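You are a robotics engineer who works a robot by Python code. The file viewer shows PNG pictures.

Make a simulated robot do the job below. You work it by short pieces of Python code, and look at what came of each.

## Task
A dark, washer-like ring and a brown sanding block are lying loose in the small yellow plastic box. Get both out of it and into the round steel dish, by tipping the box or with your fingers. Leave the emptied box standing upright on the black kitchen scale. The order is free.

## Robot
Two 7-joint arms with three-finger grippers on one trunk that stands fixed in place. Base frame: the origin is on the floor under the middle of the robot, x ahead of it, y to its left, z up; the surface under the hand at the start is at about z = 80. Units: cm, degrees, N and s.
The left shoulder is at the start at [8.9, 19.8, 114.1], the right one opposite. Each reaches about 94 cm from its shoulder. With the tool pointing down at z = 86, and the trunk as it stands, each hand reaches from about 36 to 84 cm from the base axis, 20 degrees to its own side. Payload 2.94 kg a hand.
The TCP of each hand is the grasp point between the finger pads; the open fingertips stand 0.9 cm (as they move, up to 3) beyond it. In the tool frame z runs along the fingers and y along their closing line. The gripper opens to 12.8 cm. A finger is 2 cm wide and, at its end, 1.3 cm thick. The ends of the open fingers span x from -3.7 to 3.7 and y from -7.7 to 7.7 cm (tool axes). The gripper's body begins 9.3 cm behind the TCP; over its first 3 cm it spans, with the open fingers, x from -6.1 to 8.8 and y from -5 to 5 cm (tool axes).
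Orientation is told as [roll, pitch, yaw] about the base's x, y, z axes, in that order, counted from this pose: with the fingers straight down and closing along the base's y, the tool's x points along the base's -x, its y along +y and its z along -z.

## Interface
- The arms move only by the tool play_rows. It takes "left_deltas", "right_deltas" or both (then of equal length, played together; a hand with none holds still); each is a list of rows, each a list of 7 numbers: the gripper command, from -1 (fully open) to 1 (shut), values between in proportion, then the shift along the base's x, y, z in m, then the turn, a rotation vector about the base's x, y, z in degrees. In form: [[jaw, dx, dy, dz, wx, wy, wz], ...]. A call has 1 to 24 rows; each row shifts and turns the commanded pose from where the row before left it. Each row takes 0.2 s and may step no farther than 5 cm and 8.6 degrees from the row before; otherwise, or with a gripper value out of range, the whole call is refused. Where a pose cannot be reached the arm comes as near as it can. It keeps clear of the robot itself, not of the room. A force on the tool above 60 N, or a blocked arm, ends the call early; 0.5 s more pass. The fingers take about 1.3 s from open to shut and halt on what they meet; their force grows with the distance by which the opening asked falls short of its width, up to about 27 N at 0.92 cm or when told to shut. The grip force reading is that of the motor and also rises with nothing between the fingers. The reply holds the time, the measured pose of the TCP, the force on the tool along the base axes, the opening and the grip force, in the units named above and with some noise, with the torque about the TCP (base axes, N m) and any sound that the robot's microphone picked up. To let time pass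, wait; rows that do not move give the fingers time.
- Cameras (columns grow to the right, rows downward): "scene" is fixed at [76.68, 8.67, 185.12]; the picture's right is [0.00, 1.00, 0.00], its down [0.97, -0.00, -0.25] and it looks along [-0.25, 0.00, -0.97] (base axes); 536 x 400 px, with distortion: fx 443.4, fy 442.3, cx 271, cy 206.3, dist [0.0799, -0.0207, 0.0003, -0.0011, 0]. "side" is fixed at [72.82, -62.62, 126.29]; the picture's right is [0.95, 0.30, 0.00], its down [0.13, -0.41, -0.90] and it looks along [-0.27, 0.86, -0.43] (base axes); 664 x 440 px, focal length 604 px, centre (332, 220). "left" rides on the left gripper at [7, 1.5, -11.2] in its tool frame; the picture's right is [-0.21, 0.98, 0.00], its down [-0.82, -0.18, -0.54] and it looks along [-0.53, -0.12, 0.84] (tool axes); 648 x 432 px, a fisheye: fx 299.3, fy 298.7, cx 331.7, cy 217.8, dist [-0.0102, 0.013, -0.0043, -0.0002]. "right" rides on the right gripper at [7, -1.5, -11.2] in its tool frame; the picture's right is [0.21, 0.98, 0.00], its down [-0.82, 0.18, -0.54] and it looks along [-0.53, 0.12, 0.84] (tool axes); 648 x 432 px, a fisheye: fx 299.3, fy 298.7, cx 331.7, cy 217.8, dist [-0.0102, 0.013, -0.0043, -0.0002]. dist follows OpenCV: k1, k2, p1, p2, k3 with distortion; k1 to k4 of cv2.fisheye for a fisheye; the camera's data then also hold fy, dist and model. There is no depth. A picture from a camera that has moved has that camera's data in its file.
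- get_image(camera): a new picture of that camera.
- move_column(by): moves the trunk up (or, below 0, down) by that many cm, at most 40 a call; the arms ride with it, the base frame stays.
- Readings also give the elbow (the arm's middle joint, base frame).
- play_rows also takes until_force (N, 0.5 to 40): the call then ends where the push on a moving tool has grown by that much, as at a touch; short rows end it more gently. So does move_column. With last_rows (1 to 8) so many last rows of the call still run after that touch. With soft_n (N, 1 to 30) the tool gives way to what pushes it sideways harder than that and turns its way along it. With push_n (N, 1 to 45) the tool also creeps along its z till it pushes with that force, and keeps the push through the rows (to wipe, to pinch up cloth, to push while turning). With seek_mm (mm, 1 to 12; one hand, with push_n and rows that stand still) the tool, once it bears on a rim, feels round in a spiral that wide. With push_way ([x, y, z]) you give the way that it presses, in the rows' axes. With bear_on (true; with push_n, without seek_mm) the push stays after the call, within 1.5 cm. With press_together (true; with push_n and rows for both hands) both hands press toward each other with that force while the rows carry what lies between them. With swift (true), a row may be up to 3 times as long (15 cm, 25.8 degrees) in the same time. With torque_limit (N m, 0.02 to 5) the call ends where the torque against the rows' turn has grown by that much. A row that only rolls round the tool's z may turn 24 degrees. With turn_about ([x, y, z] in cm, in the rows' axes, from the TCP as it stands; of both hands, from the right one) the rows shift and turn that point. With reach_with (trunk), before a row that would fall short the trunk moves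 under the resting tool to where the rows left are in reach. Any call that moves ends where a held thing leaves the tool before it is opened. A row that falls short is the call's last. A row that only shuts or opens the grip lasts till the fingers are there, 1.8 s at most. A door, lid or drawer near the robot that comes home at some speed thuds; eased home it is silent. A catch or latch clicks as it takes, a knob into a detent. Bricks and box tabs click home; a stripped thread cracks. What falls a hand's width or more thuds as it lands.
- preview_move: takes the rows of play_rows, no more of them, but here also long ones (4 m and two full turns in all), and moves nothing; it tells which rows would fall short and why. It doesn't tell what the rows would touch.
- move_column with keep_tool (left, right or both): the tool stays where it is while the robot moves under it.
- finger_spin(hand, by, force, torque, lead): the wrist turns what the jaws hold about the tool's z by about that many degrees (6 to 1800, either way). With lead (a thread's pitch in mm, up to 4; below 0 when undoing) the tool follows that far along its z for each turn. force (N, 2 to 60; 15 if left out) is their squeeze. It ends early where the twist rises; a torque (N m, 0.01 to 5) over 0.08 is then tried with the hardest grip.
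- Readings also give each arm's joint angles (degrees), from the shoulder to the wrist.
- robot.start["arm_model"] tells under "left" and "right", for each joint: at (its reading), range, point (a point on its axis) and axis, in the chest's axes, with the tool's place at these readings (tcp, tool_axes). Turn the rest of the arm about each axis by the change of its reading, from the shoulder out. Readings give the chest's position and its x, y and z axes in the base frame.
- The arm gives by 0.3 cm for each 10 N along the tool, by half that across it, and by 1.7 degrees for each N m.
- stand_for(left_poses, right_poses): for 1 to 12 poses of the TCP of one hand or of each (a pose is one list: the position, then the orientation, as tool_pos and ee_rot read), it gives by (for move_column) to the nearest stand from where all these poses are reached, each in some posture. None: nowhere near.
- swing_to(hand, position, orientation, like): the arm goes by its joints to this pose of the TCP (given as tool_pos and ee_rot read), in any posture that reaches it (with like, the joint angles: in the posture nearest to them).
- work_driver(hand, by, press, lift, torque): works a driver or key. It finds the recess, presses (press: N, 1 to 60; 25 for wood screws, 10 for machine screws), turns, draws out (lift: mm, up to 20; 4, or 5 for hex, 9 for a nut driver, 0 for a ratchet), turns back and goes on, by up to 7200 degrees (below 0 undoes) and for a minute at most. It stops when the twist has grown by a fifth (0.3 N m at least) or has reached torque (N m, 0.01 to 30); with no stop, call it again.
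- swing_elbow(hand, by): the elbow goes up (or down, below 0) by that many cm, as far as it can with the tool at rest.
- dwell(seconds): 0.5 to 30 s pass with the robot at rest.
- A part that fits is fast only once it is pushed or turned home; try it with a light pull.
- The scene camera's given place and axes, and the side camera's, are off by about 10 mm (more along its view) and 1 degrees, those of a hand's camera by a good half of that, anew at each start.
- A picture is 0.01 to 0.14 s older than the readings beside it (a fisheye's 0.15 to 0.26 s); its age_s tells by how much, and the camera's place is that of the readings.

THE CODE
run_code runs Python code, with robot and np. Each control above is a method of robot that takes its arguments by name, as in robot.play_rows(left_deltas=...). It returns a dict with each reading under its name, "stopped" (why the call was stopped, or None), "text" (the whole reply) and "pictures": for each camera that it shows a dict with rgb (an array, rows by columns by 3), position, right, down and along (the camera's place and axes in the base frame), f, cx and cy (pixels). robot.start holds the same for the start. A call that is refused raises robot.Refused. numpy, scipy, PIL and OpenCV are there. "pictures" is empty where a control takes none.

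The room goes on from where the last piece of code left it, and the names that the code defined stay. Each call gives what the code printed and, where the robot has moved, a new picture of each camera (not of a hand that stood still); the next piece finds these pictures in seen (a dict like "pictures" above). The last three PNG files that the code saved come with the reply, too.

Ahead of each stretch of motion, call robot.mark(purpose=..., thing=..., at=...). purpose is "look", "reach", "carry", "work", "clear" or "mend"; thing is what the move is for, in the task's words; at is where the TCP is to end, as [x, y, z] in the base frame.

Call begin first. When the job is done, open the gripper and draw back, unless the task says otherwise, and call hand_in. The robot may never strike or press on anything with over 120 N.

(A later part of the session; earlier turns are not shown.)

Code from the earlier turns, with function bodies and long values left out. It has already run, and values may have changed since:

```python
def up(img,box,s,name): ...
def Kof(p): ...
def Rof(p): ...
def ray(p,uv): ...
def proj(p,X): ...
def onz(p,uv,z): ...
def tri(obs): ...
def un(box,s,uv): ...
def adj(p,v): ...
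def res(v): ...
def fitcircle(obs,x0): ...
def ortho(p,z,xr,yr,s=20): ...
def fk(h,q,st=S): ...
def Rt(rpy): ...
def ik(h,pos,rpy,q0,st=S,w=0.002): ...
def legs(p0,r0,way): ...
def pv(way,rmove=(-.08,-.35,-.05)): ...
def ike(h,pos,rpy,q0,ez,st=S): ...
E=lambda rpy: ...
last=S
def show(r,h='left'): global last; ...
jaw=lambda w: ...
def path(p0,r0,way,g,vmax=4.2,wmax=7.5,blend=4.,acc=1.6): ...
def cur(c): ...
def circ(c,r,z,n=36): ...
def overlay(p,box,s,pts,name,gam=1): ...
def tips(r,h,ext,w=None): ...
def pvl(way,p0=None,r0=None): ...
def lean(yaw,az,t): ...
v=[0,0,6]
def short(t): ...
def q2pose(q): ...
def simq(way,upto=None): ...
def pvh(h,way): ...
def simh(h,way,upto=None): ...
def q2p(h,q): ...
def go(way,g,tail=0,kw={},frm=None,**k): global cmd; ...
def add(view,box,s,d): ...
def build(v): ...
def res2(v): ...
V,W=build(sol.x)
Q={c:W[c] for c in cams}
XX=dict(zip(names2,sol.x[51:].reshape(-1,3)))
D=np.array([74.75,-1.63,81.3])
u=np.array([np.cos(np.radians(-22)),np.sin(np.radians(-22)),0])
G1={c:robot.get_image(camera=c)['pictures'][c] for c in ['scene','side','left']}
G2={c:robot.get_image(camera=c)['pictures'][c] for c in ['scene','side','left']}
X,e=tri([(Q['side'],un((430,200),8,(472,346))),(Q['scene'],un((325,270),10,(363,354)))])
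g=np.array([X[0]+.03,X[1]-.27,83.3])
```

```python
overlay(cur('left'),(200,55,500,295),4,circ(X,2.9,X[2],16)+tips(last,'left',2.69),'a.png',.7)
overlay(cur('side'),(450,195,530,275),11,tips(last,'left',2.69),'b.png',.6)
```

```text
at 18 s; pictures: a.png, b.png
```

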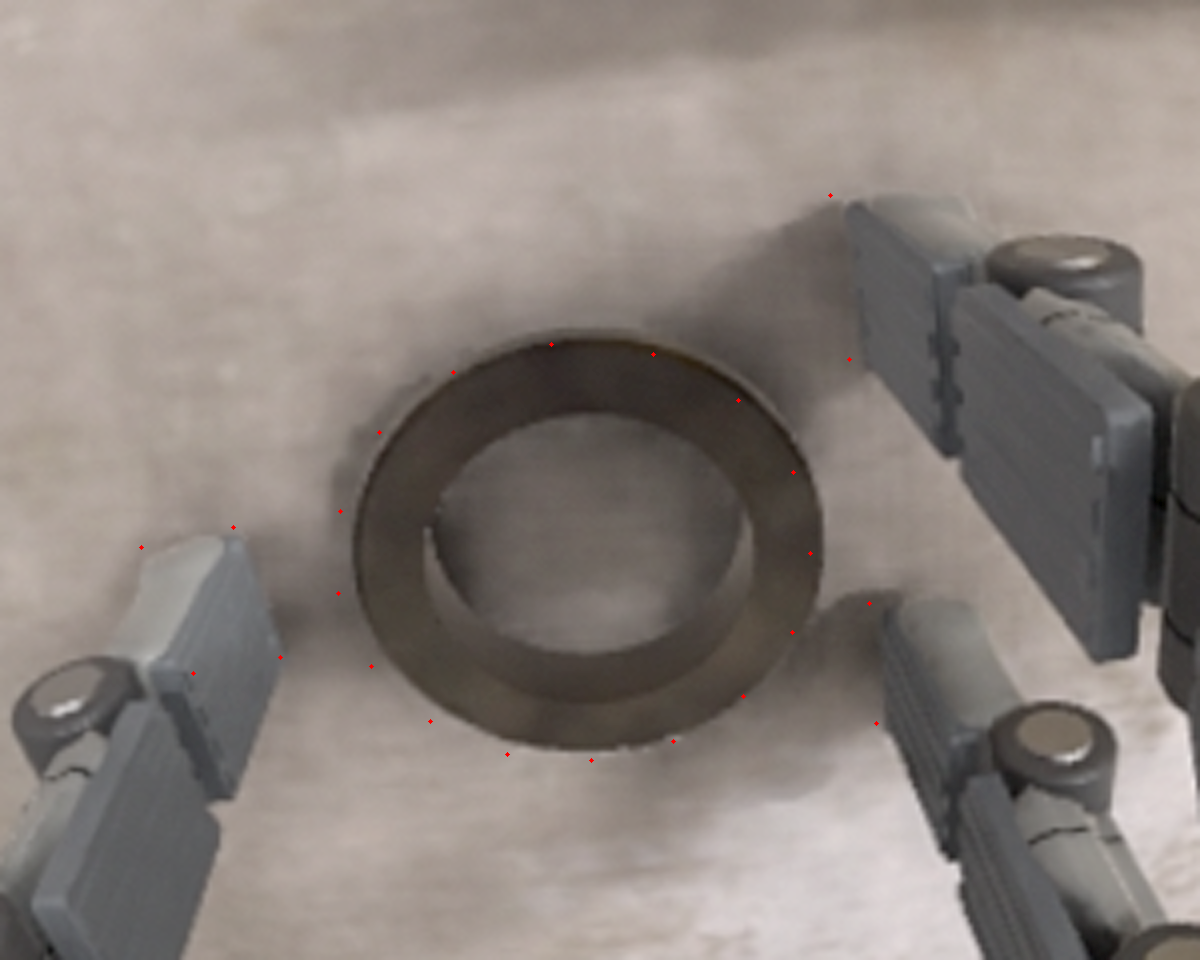

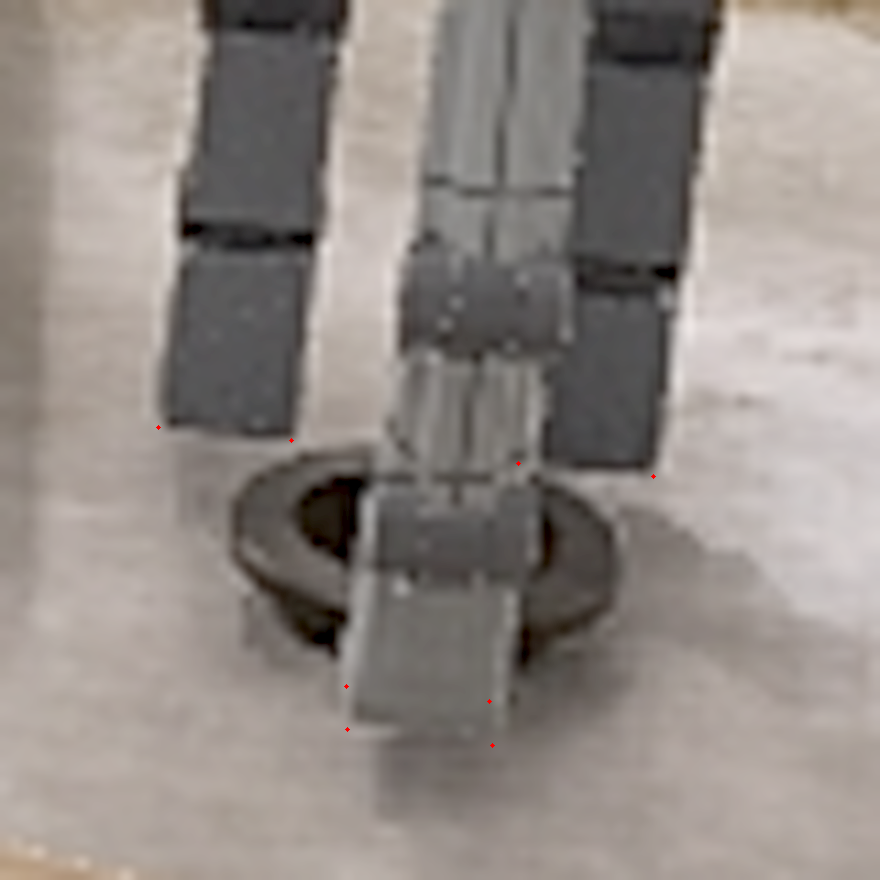

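```python
robot.mark(purpose='mend',thing='dark washer-like ring',at=[71.1,28.7,83.1])
gr=jaw(4.55)
r=robot.play_rows(left_deltas=[[jaw(6.5),.0005,.001,-.003,0,0,0],[gr,0,0,0,0,0,0],[gr,0,0,0,0,0,0],[gr,0,0,0,0,0,0]]);show(r)
```

```text
t 19.0 stop None pos [71.07, 28.73, 83.1] rot [0.1, 0.1, 5.9] F [-0.3, 0.5, 0.0] M [0.01, -0.02, -0.01] w 5.17 g 15.8 q [74.4, 38.2, -39.0, 40.7, 58.5, -82.6, 16.5] chest [3.11, -0.0, 127.68] {'left_mean force': [0.38, 0.28, 0.22], 'right_mean force': [0.15, -0.12, 0.03], "left joints allow a turn about the tool's z of": [190.0, -160.0]}
at 19 s; pictures: scene, left, side
```

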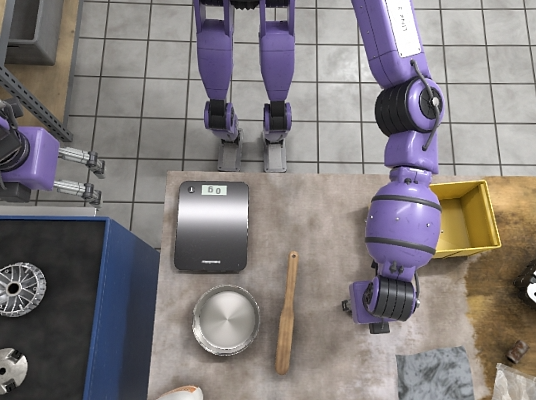

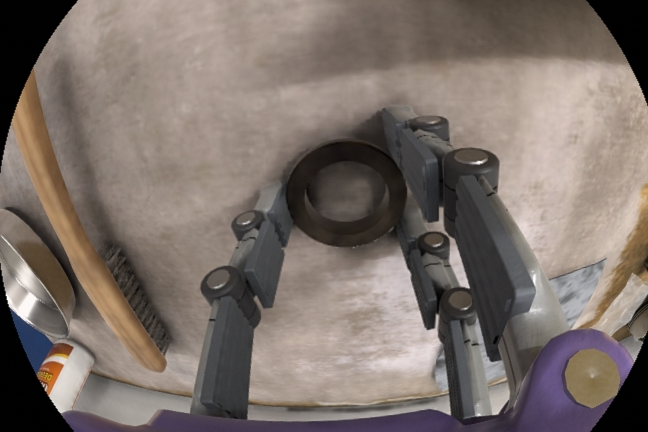

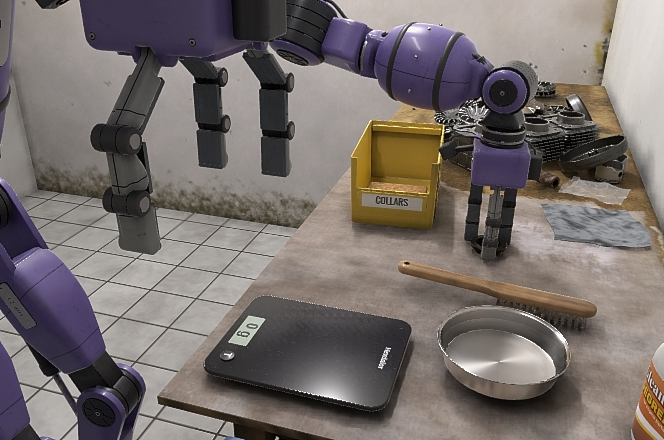

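```python
H4={c:seen[c] for c in seen}
o=lean(6,-22,13);R_=Rt(o)
def fpts(w,ext=2.98):
    L=[]
    for z,th in [(ext,1.3),(ext-1.5,1.3),(ext-2.8,1.9)]:
        L+=[[x,-w/2-th,z] for x in(-1,1)]+[[x,w/2+t,z] for x in(-3.7,3.7) for t in (0,th)]
    return np.array(L)
def wallgap(Pw):
    h=Pw[:,2]-D[2];rr=np.hypot(*(Pw[:,:2]-D[:2]).T);gap=np.where(h<3.1,6.26+.84*h/2.9-rr,9);return gap.min(),h.min()
for d in [2,2.3,2.6]:
    tgt=D+d*u+[0,0,1.25]-R_@[0,.28,3.05];print(d,tgt,wallgap(fpts(5.9)@R_.T+tgt))
tgt=D+2.3*u+[0,0,1.25]-R_@[0,.28,3.05]
robot.mark(purpose='carry',thing='dark washer-like ring',at=[float(a) for a in tgt])
cmd=[np.array([71.1,28.7,83.1]),v]
hov=tgt+[0,0,3.0]
r=go([([71.1,28,91.5],v),([74.5,10,92],lean(6,-22,9)),(hov+[0,0,3.5]-.4*u,o),(hov,o)],gr,blend=4,vmax=2.8,acc=.8)
```

```text
2 [75.99 -2.4  85.55] (np.float64(0.5111870617862024), np.float64(0.16404768590058438))
2.3 [76.27 -2.51 85.55] (np.float64(0.34459559308774157), np.float64(0.16404768590058438))
2.6 [76.55 -2.62 85.55] (np.float64(0.16851519386038039), np.float64(0.16404768590058438))
19 rows
t 23.3 stop None pos [76.46, -2.56, 88.46] rot [-6.5, -11.5, 6.8] F [0.5, -0.2, -0.8] M [-0.04, -0.04, 0.01] w 5.17 g 15.8 q [88.0, 14.0, -43.0, 34.5, 50.1, -73.9, 38.2] chest [3.1, 0.03, 127.7] {"left joints allow a turn about the tool's z of": [190.0, -140.0]}
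at 23 s; pictures: scene, left, side
```

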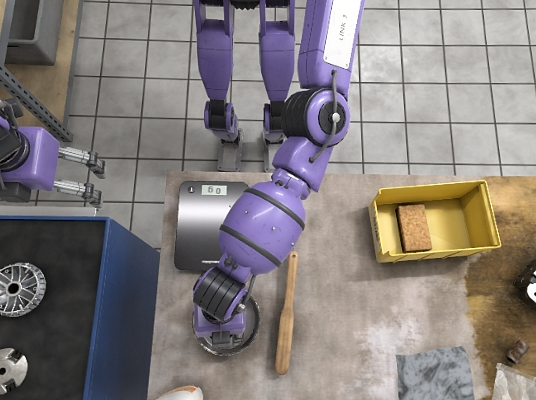

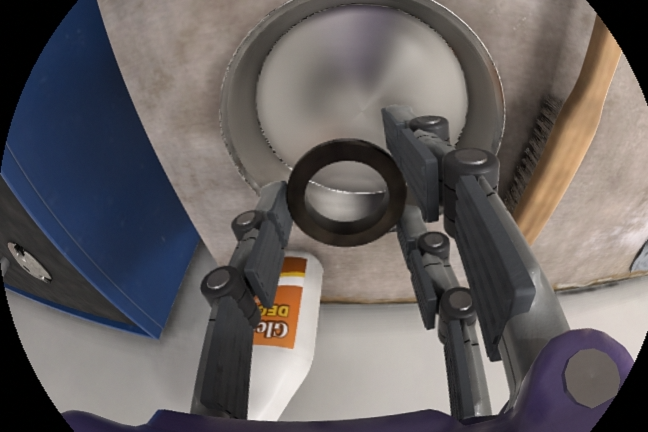

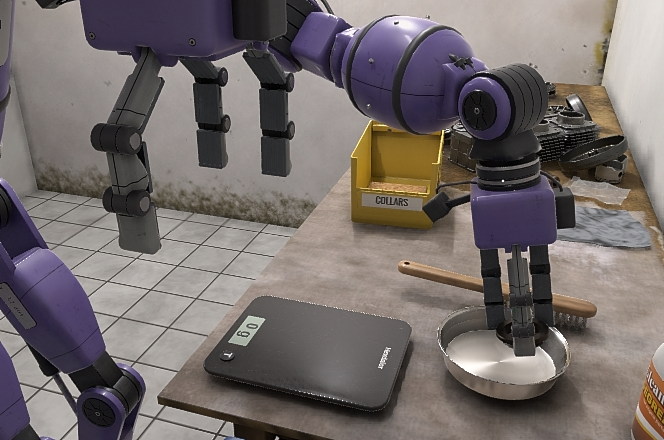

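```python
H5={c:seen[c] for c in seen}
overlay(cur('left'),(205,0,525,260),4,circ((74.74,-1.68),7.5,84.25,36)+circ(D,6.26,81.3,36)+[D]+tips(last,'left',2.95),'a.png',.9)
overlay(cur('side'),(425,280,585,410),7,circ((74.74,-1.68),7.5,84.25,36)+circ(D,6.26,81.3,36)+tips(last,'left',2.95),'b.png',.8)
```

```text
at 23 s; pictures: a.png, b.png
```

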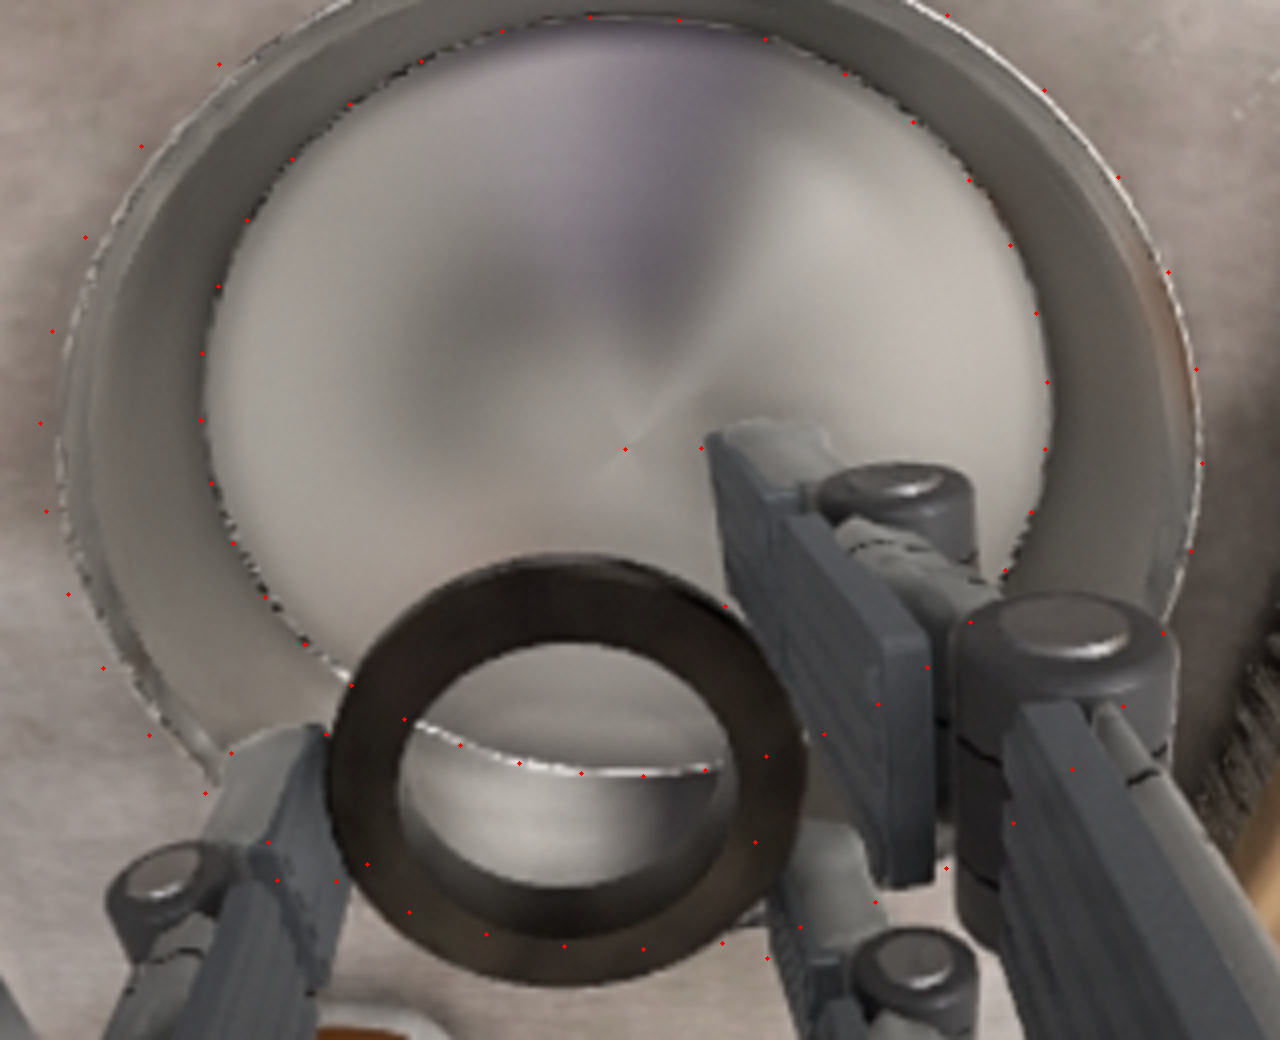

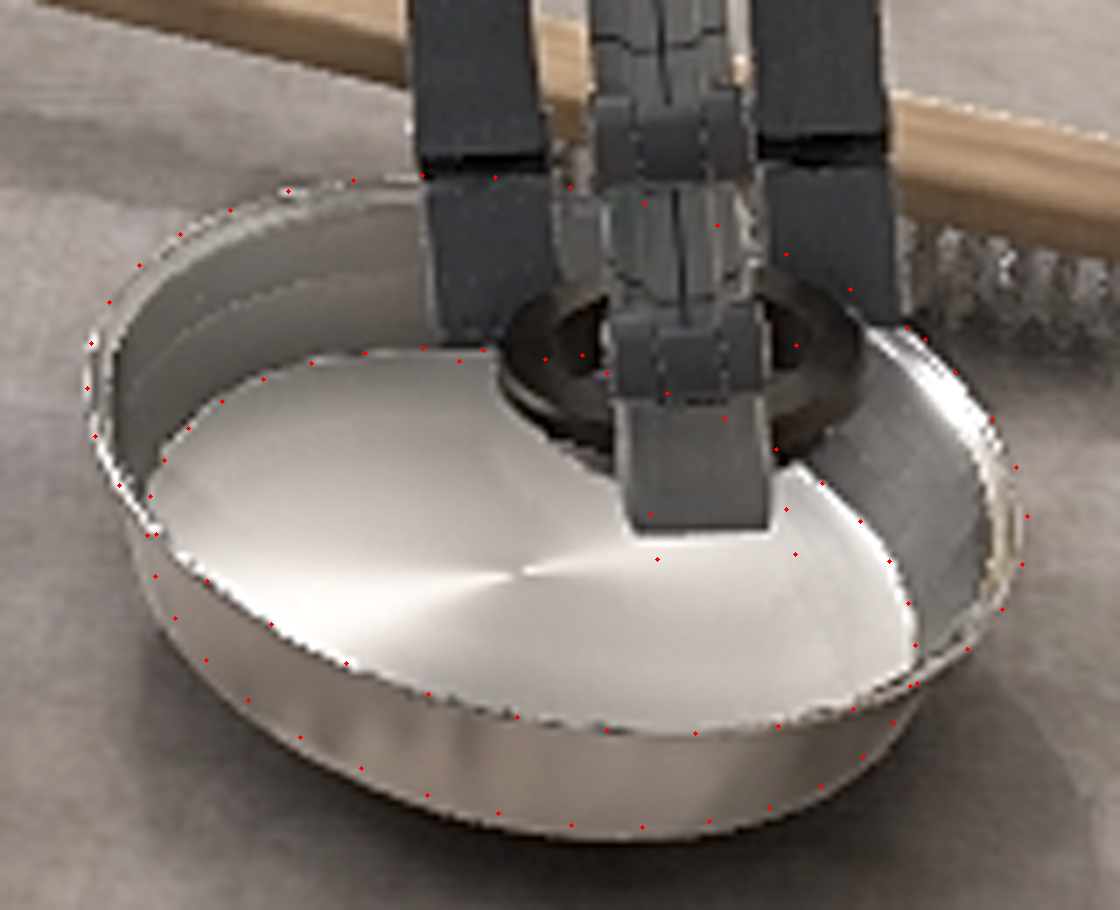

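```python
t2=tgt+[0,0,-.1]
robot.mark(purpose='carry',thing='dark washer-like ring',at=[float(a) for a in t2])
r=go([(t2,o)],gr,vmax=.5,acc=.4,kw=dict(until_force=3))
if r['left_tool_pos'][2]<86.1:
    robot.mark(purpose='clear',thing='dark washer-like ring',at=[75,-2,92])
    r=robot.play_rows(left_deltas=[[jaw(5.95),0,0,0,0,0,0]]*2);show(r)
```

```text
8 rows
t 25.2 stop None pos [76.42, -2.6, 85.41] rot [-6.5, -11.6, 6.9] F [0.0, 0.1, -0.4] M [-0.01, 0.01, -0.01] w 5.17 g 15.6 q [88.0, 11.1, -42.7, 27.3, 49.8, -69.2, 35.2] chest [3.12, -0.01, 127.69] {"left joints allow a turn about the tool's z of": [210.0, -140.0]}
t 26.2 stop None pos [76.41, -2.61, 85.41] rot [-6.5, -11.6, 6.8] F [-0.2, 0.5, 0.4] M [-0.01, -0.01, 0.0] w 5.9 g 0.0 q [88.0, 11.1, -42.8, 27.3, 49.8, -69.2, 35.2] chest [3.11, -0.0, 127.69] {'left_mean force': [0.28, 0.27, -0.07], 'right_mean force': [-0.12, -0.4, 0.1], "left joints allow a turn about the tool's z of": [210.0, -140.0]}
at 26 s; pictures: scene, left, side
```

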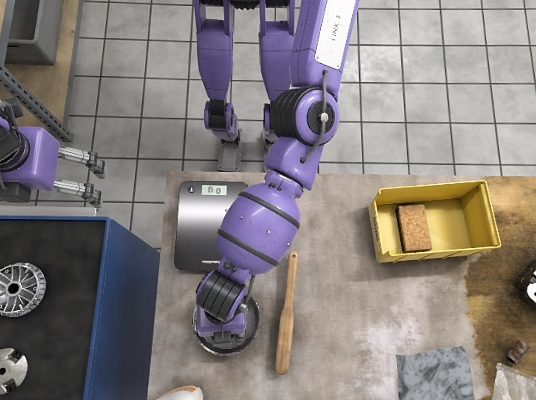

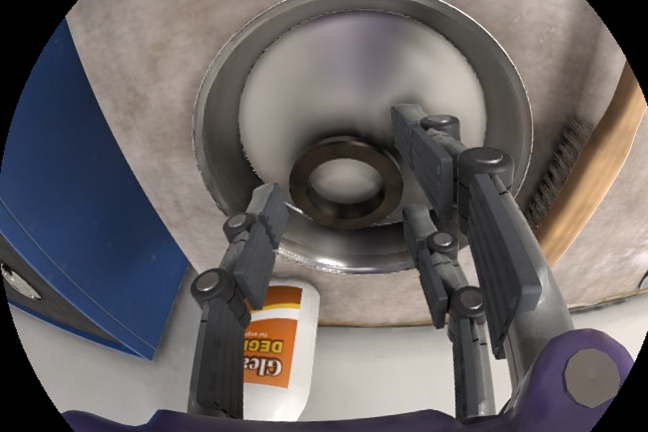

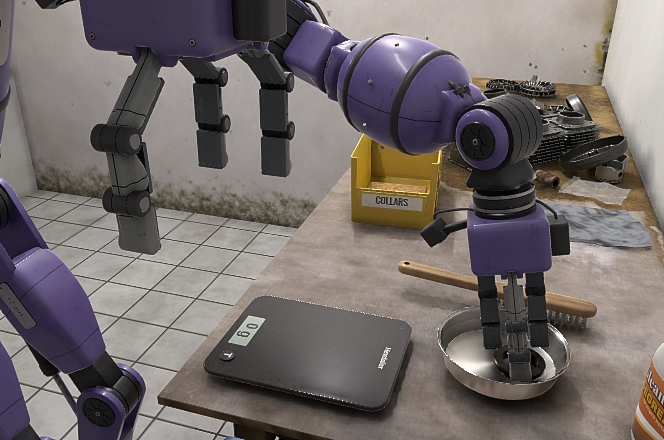

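```python
KB=np.mean([XX[k] for k in ['kNB','kFB','kFF','kNF']],0);print(KB)
vb=[0,0,5.6]
robot.mark(purpose='reach',thing='brown sanding block',at=[53.1,41.85,84.4])
r=go([(t2+[-.8,.3,8.5],o),([62,24,99.5],lean(6,-22,4)),([53.1,41.85,100],vb),([53.1,41.85,88.5],vb)],lambda s: jaw(5.95 if s<.09 else 8.2),blend=4,vmax=4.2,acc=1.3)
```

```text
[53.08 41.9  83.25]
20 rows
t 30.6 stop None pos [53.38, 41.77, 88.34] rot [-0.2, 0.1, 5.5] F [0.0, -0.3, -0.6] M [0.0, 0.03, -0.01] w 8.18 g 0.0 q [41.4, 68.1, -22.4, 90.1, 69.6, -88.5, 25.7] chest [3.12, -0.0, 127.66] {"left joints allow a turn about the tool's z of": [200.0, -160.0]}
at 31 s; pictures: scene, left, side
```

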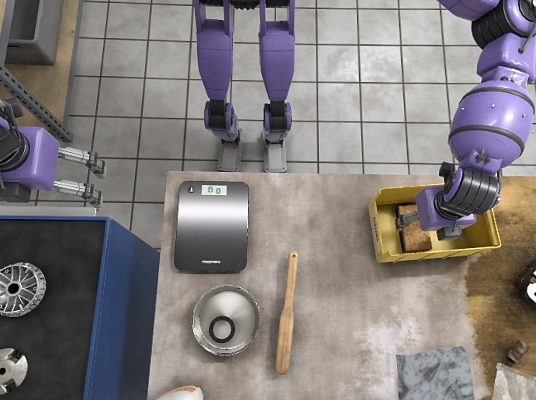

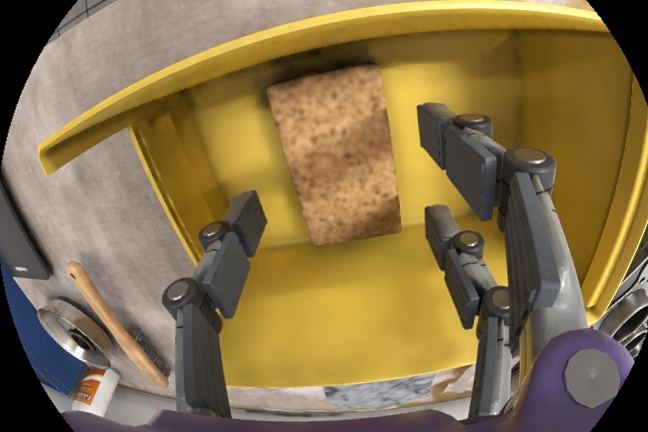

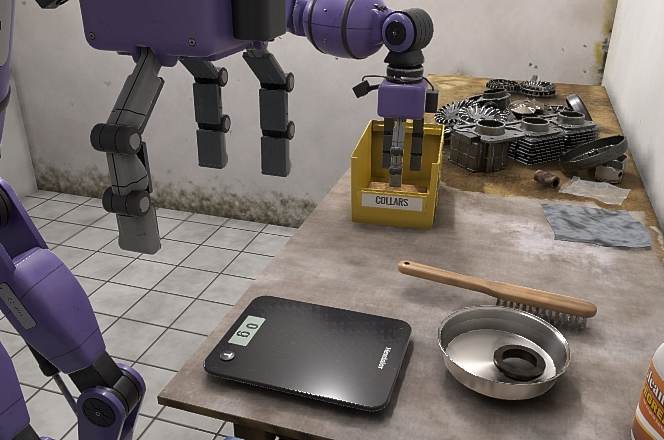

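```python
H6={c:seen[c] for c in seen}
overlay(cur('left'),(200,35,500,275),4,[XX[k] for k in ['kNB','kFB','kFF','kNF','sp1','sp2']]+tips(last,'left',2.6),'a.png',.8)
overlay(cur('scene'),(180,275,272,365),10,circ((74.74,-1.68),7.5,84.25,24)+[D],'b.png',.8)
overlay(cur('side'),(425,290,585,410),7,[D],'c.png',.8)
```

```text
at 31 s; pictures: a.png, b.png, c.png
```

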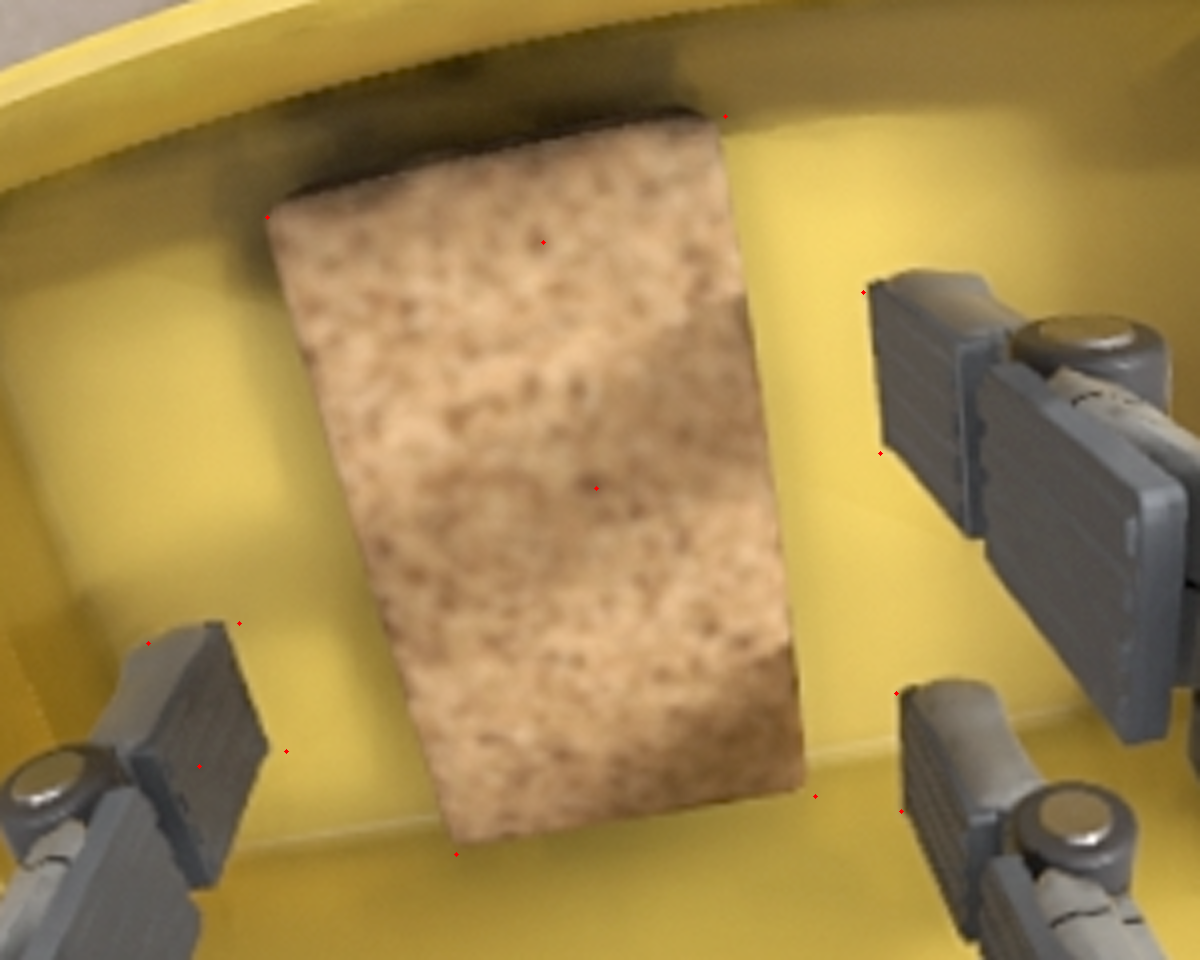

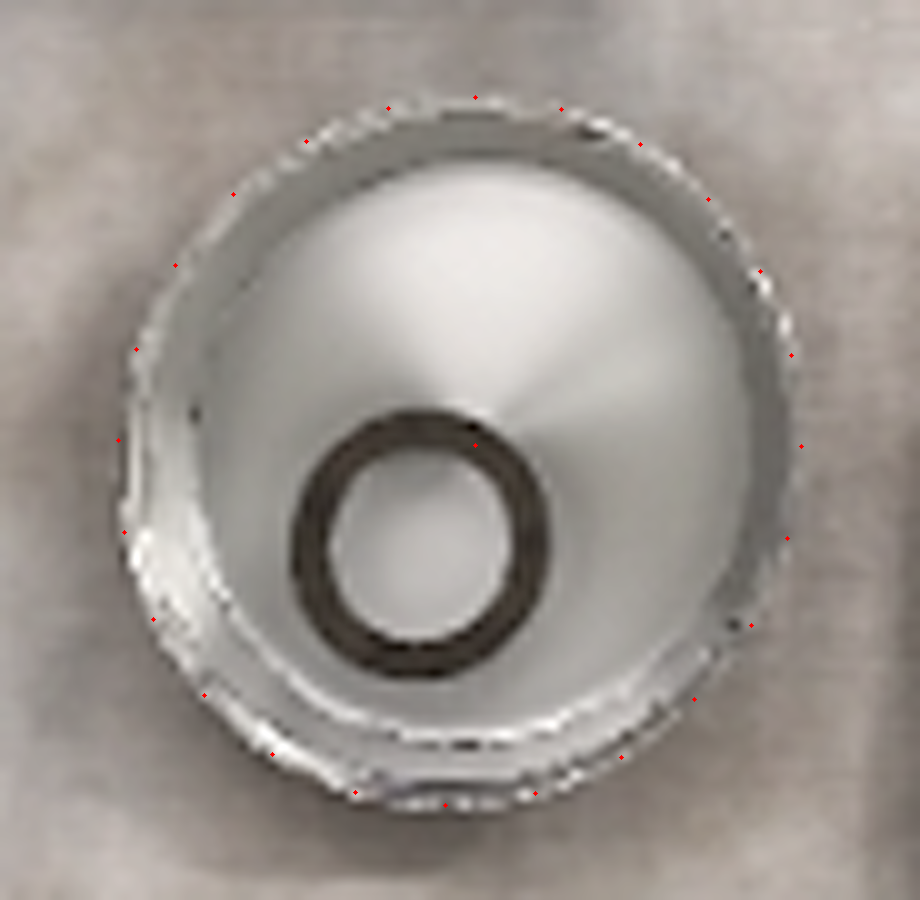

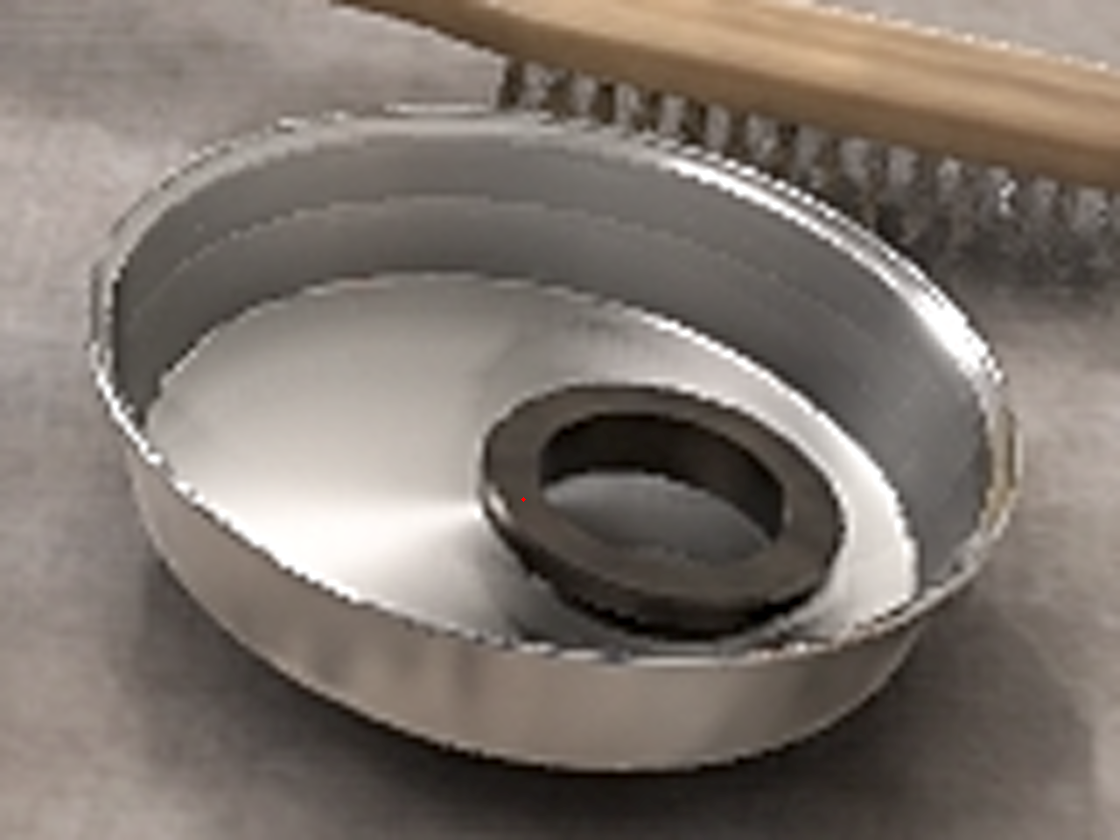

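```python
RD,e=tri([(Q['side'],un((425,290),7,(664,490))),(Q['scene'],un((180,275),10,(421,544)))]);print(RD,e,np.hypot(*(RD-D)[:2]),np.degrees(np.arctan2(*(RD-D)[1::-1])))
robot.mark(purpose='reach',thing='brown sanding block',at=[53.05,41.85,84.3])
cmd=[np.array(last['left_tool_pos']),vb]
r=go([([53.05,41.85,84.3],vb)],jaw(8.2),vmax=1.5,acc=.8)
gb=jaw(5.4)
r=robot.play_rows(left_deltas=[[gb,0,0,0,0,0,0]]*3);show(r)
```

```text
[76.88 -2.6  82.73] [array([0.1, 0. ]), array([ 0. , -0.1])] 2.338153719275364 -24.391603392084846
5 rows
t 31.9 stop None pos [52.95, 42.07, 84.47] rot [-0.2, 0.0, 5.5] F [0.0, -0.3, -0.2] M [0.03, -0.03, -0.01] w 8.18 g 0.0 q [40.1, 66.5, -25.0, 87.6, 67.9, -84.1, 24.6] chest [3.11, 0.0, 127.65] {"left joints allow a turn about the tool's z of": [200.0, -180.0]}
t 33.3 stop None pos [52.94, 42.06, 84.49] rot [-0.2, 0.0, 5.5] F [0.2, -0.6, 0.0] M [-0.02, 0.0, 0.0] w 6.18 g 21.0 q [40.1, 66.5, -25.0, 87.7, 67.9, -84.1, 24.6] chest [3.11, 0.0, 127.65] {'left_mean force': [-0.14, 0.1, -0.07], 'right_mean force': [0.02, -0.06, 0.08], "left joints allow a turn about the tool's z of": [200.0, -180.0]}
at 33 s; pictures: scene, left, side
```

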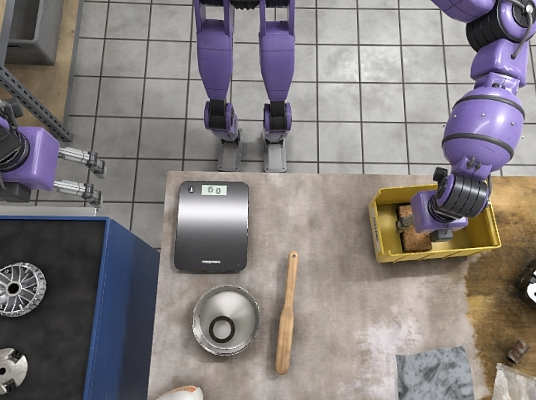

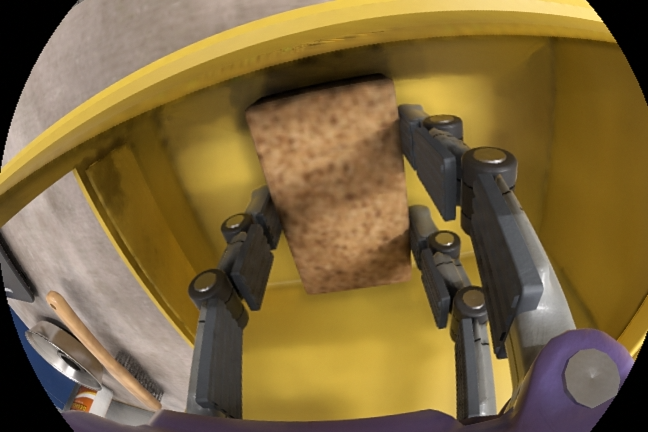

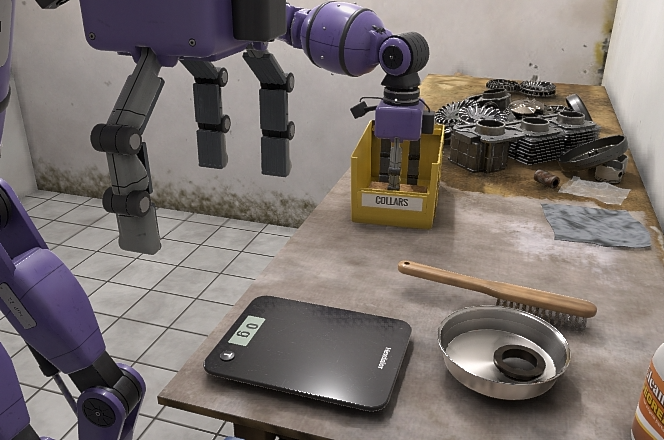

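```python
H7={c:seen[c] for c in seen};r7=last
cs=[onz(cur('left'),uv,83.25) for uv in [(246,108),(395,78),(412,279),(304,294)]]
print(np.array([Rt(last['left_ee_rot']).T@(c-last['left_tool_pos']) for c in cs]))
ob=lean(-22,-22,8)
tb=np.r_[(D+.25*u)[:2],82.7+.11]-Rt(ob)@[-.05,0,3.7];print(tb)
robot.mark(purpose='carry',thing='brown sanding block',at=[float(a) for a in tb])
cmd=[np.array([53.0,42.0,84.45]),vb]
hov=tb+[0,0,3.0]
r=go([([53.0,42.0,101],vb),([63,23,100],lean(-7,-22,4)),(hov+[0,0,5]-.3*u,ob),(hov,ob)],gb,blend=4,vmax=3.8,acc=1.1)
```

```text
[[ 5.4  -2.85  1.25]
 [ 5.35  3.15  1.23]
 [-5.35  3.01  1.23]
 [-5.28 -3.21  1.25]]
[74.46 -1.51 86.47]
22 rows
t 38.2 stop None pos [74.38, -1.78, 89.26] rot [0.0, -8.1, -22.2] F [0.0, -0.1, -0.9] M [0.0, 0.0, -0.01] w 6.18 g 21.2 q [88.7, 15.8, -46.2, 37.0, 54.2, -79.6, 11.5] chest [3.05, 0.01, 127.76] {"left joints allow a turn about the tool's z of": [180.0, -170.0]}
at 38 s; pictures: scene, left, side
```

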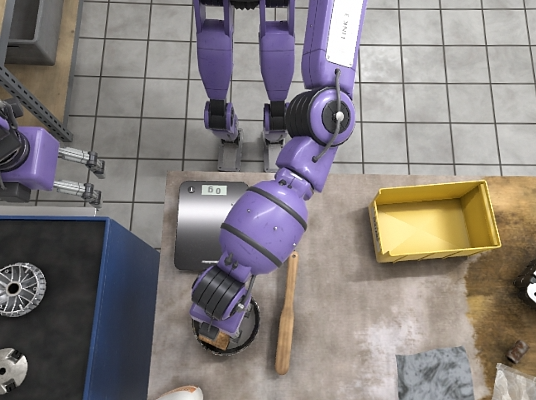

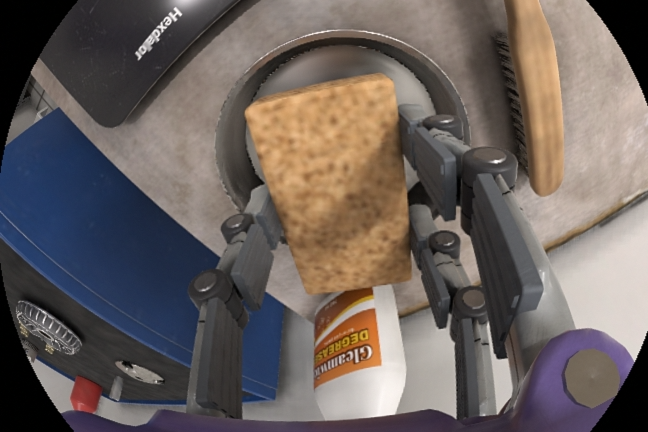

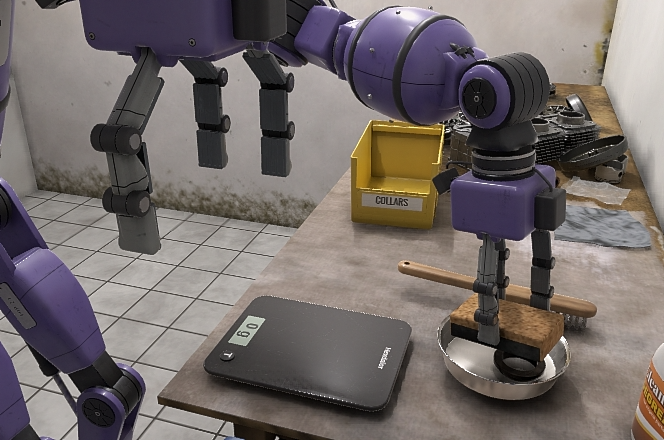

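```python
R_=Rt(last['left_ee_rot']);p_=np.array(last['left_tool_pos'])
bp=[R_@[x-.05,y,z]+p_ for x in(-5.35,5.35) for y in(-3.12,3.12) for z in (1.2,3.7)]
overlay(cur('left'),(175,0,515,340),3,circ((74.74,-1.68),7.45,84.2,36)+circ(D,6.26,81.3,36)+bp[::2],'a.png',.9)
overlay(cur('side'),(425,280,585,410),7,bp,'b.png',.8)
```

```text
at 38 s; pictures: a.png, b.png
```

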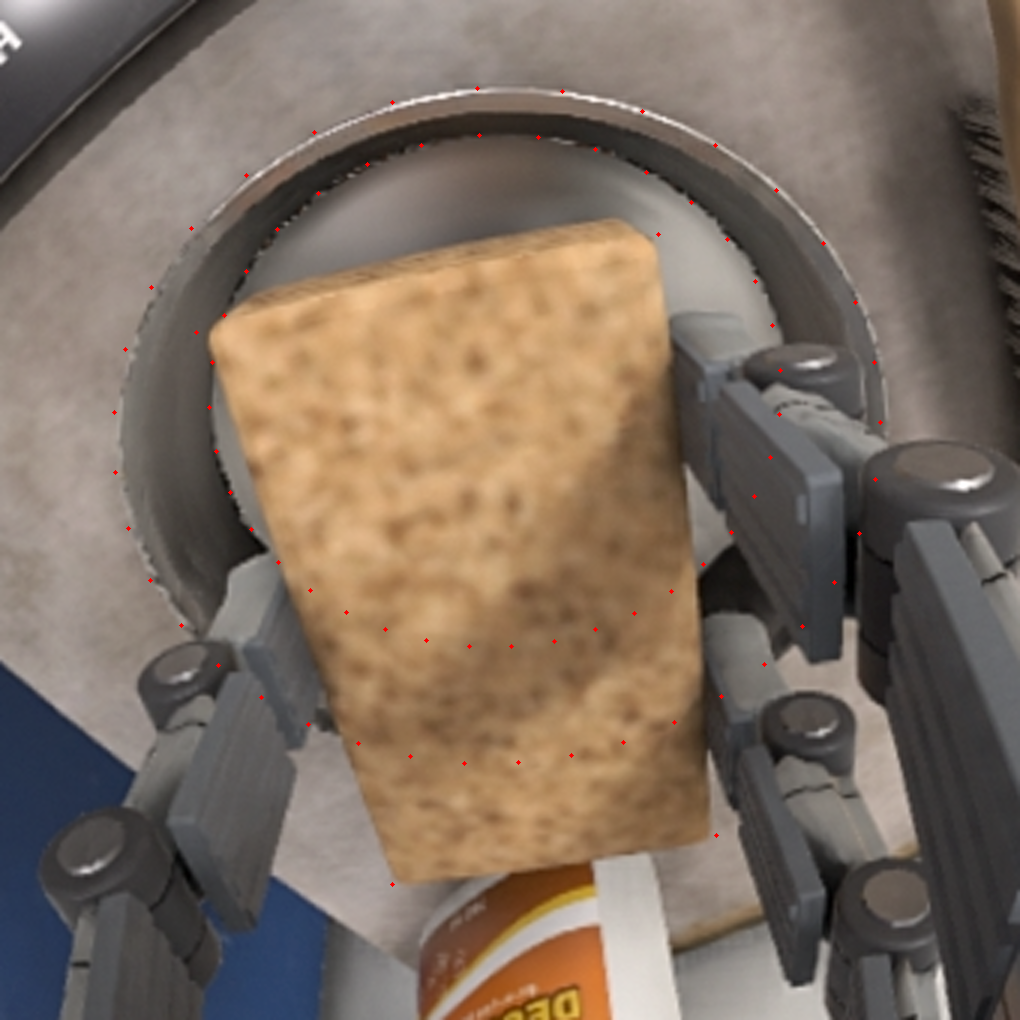

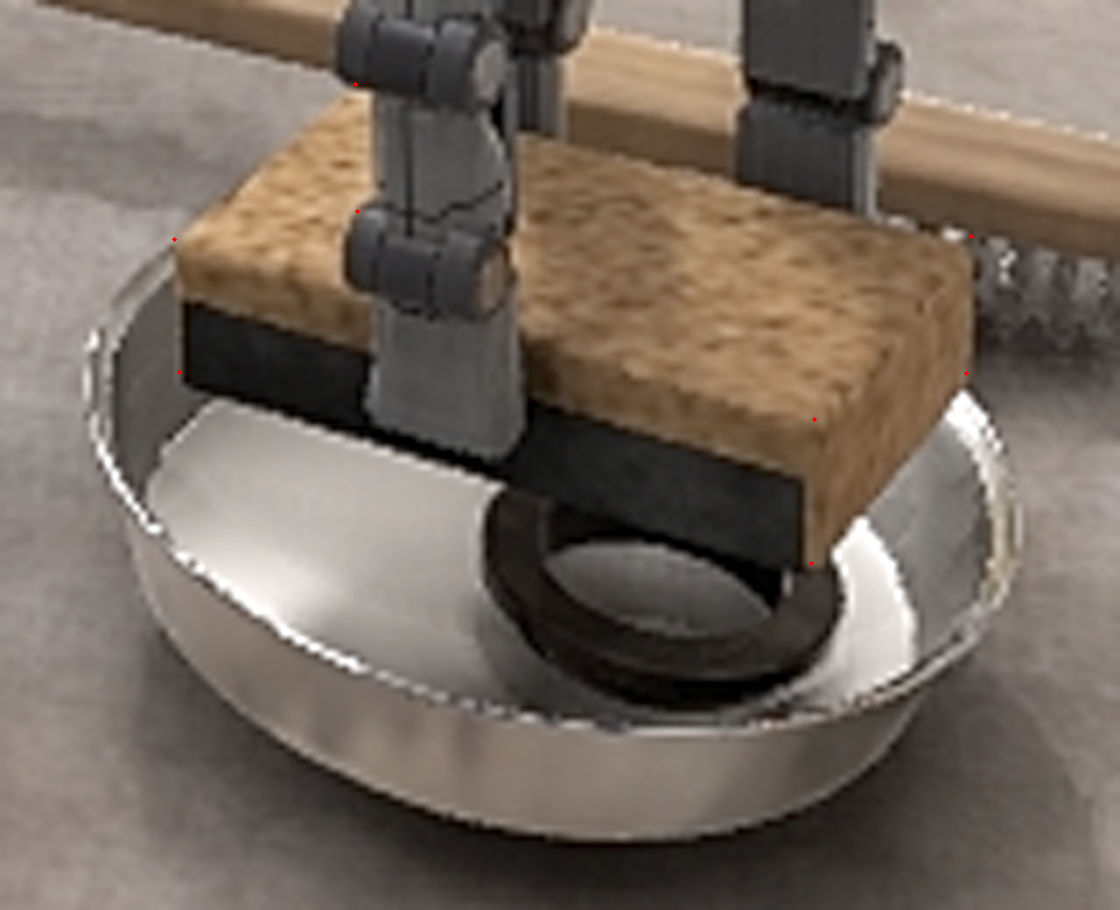

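```python
robot.mark(purpose='carry',thing='brown sanding block',at=[float(a) for a in tb])
cmd=[np.array(last['left_tool_pos']),ob]
r=go([(tb+[0,0,-.02],ob)],gb,vmax=.45,acc=.25,kw=dict(until_force=2))
if r['left_tool_pos'][2]<86.9:
    robot.mark(purpose='clear',thing='brown sanding block',at=[73.8,-1.2,94])
    r=robot.play_rows(left_deltas=[[jaw(7.0),0,0,0,0,0,0]]*2);show(r)
```

```text
8 rows
t 40.4 stop stopped in row 8 (left hand): the force on the tool changed by as much as was asked; the commanded pose now lies on the row's line, as far along as the tool got pos [74.39, -1.36, 86.86] rot [0.0, -8.2, -22.1] F [0.5, -0.5, 1.1] M [0.0, 0.01, 0.0] w 6.18 g 21.0 q [87.8, 14.5, -46.2, 33.6, 53.7, -76.7, 9.7] chest [3.02, 0.02, 127.75] {"left joints allow a turn about the tool's z of": [180.0, -170.0], 'stopped in row 8 (left hand)': "the force on the tool changed by as much as was asked; the commanded pose now lies on the row's line, as far along as the tool got"}
t 41.3 stop None pos [74.38, -1.55, 86.74] rot [0.0, -8.1, -22.1] F [0.1, 0.0, 0.4] M [0.02, 0.0, 0.0] w 7.01 g 0.2 q [87.9, 14.3, -46.2, 33.4, 53.7, -76.7, 9.8] chest [3.04, 0.02, 127.75] {'left_mean force': [-0.07, 0.23, 0.42], 'right_mean force': [-0.01, -0.04, -0.09], "left joints allow a turn about the tool's z of": [180.0, -170.0]}
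at 41 s; pictures: scene, left, side
```

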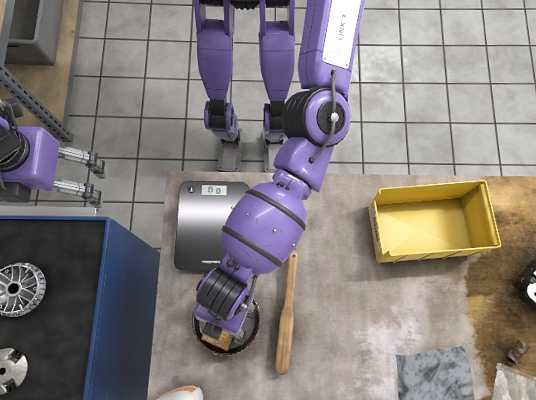

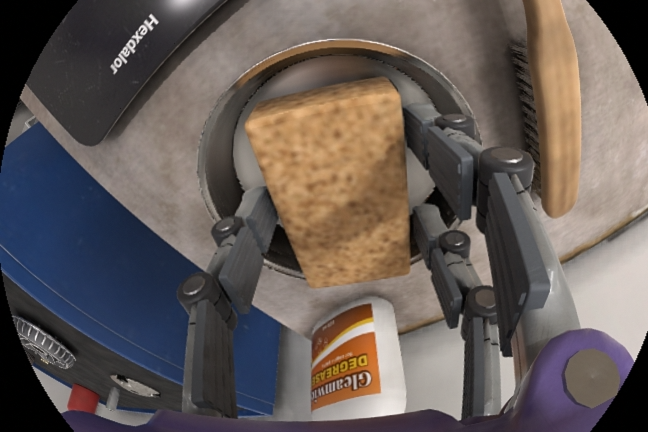

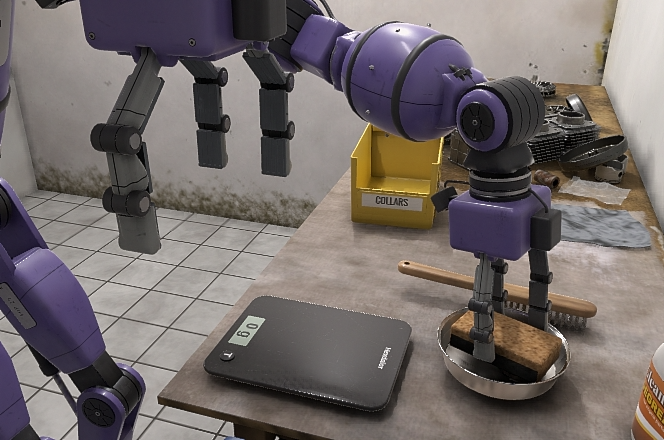

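```python
bc=np.mean([XX[k] for k in ['TNF','TNB','TFB','TFF']],0)
dl=(XX['TNB']-XX['TNF']+XX['TFB']-XX['TFF']);yb=np.degrees(np.arctan2(-dl[0],dl[1]));print(bc,yb)
bx=np.array([np.cos(np.radians(yb)),np.sin(np.radians(yb)),0])
sc=np.array([54.0,-5.95,0]);og=[0,0,yb-90];op=[0,0,-90]
p_=np.array(last['left_tool_pos']);ok={}
for sgn in [1,-1]:
    g=bc+sgn*7.25*bx;e=sc+[sgn*7.25,0,0]
    w=[(p_+[-.8,.3,8],ob),([g[0],g[1],99],og),([g[0],g[1],90.3],og),([g[0],g[1],98],og),([e[0],e[1],97.5],op),([e[0],e[1],92],op),([e[0],e[1],100],op),([52,25,104],[0,0,-50])]
    tx=pvh('left',w);ok[sgn]='every row' in tx;print(sgn,tx,simh('left',w,short(tx))[-4:])
sgn=1 if ok[1] else -1
GB=bc+sgn*7.25*bx;GB[2]=90.3
robot.mark(purpose='reach',thing='small yellow plastic box',at=[float(a) for a in GB])
cmd=[p_,ob]
r=go([(p_+[-.8,.3,8],ob),([65,23,99.5],[0,-2,-58]),([GB[0],GB[1],99.5],og),([GB[0],GB[1],96.2],og)],lambda s: jaw(7.0 if s<.14 else 4.0),blend=4,vmax=4.2,acc=1.3)
```

```text
[52.92 43.9  92.39] 5.801716719438213
1 every row is in reach [array([  87.,   25.,  -52.,   74.,   65., -101.,  -30.]), array([ 84.,  23., -54.,  71.,  62., -96., -32.]), array([  89.,   25.,  -50.,   75.,   66., -103.,  -29.]), array([  62.,   65.,  -27.,  110.,   79., -108.,   -1.])]
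-1 every row is in reach [array([  79.,   29.,  -53.,  106.,   67., -108.,   -7.]), array([  75.,   29.,  -57.,  103.,   62., -103.,  -10.]), array([  81.,   29.,  -51.,  107.,   69., -110.,   -6.]), array([  62.,   66.,  -27.,  110.,   79., -108.,   -1.])]
18 rows
t 45.4 stop None pos [60.09, 44.94, 96.22] rot [0.2, -0.1, -84.1] F [0.1, 0.0, 0.3] M [-0.04, 0.0, -0.01] w 3.99 g 0.1 q [60.4, 71.6, -34.3, 75.3, 77.4, -90.9, -71.1] chest [3.02, 0.03, 127.77] {"left joints allow a turn about the tool's z of": [100.0, -250.0]}
at 45 s; pictures: scene, left, side
```

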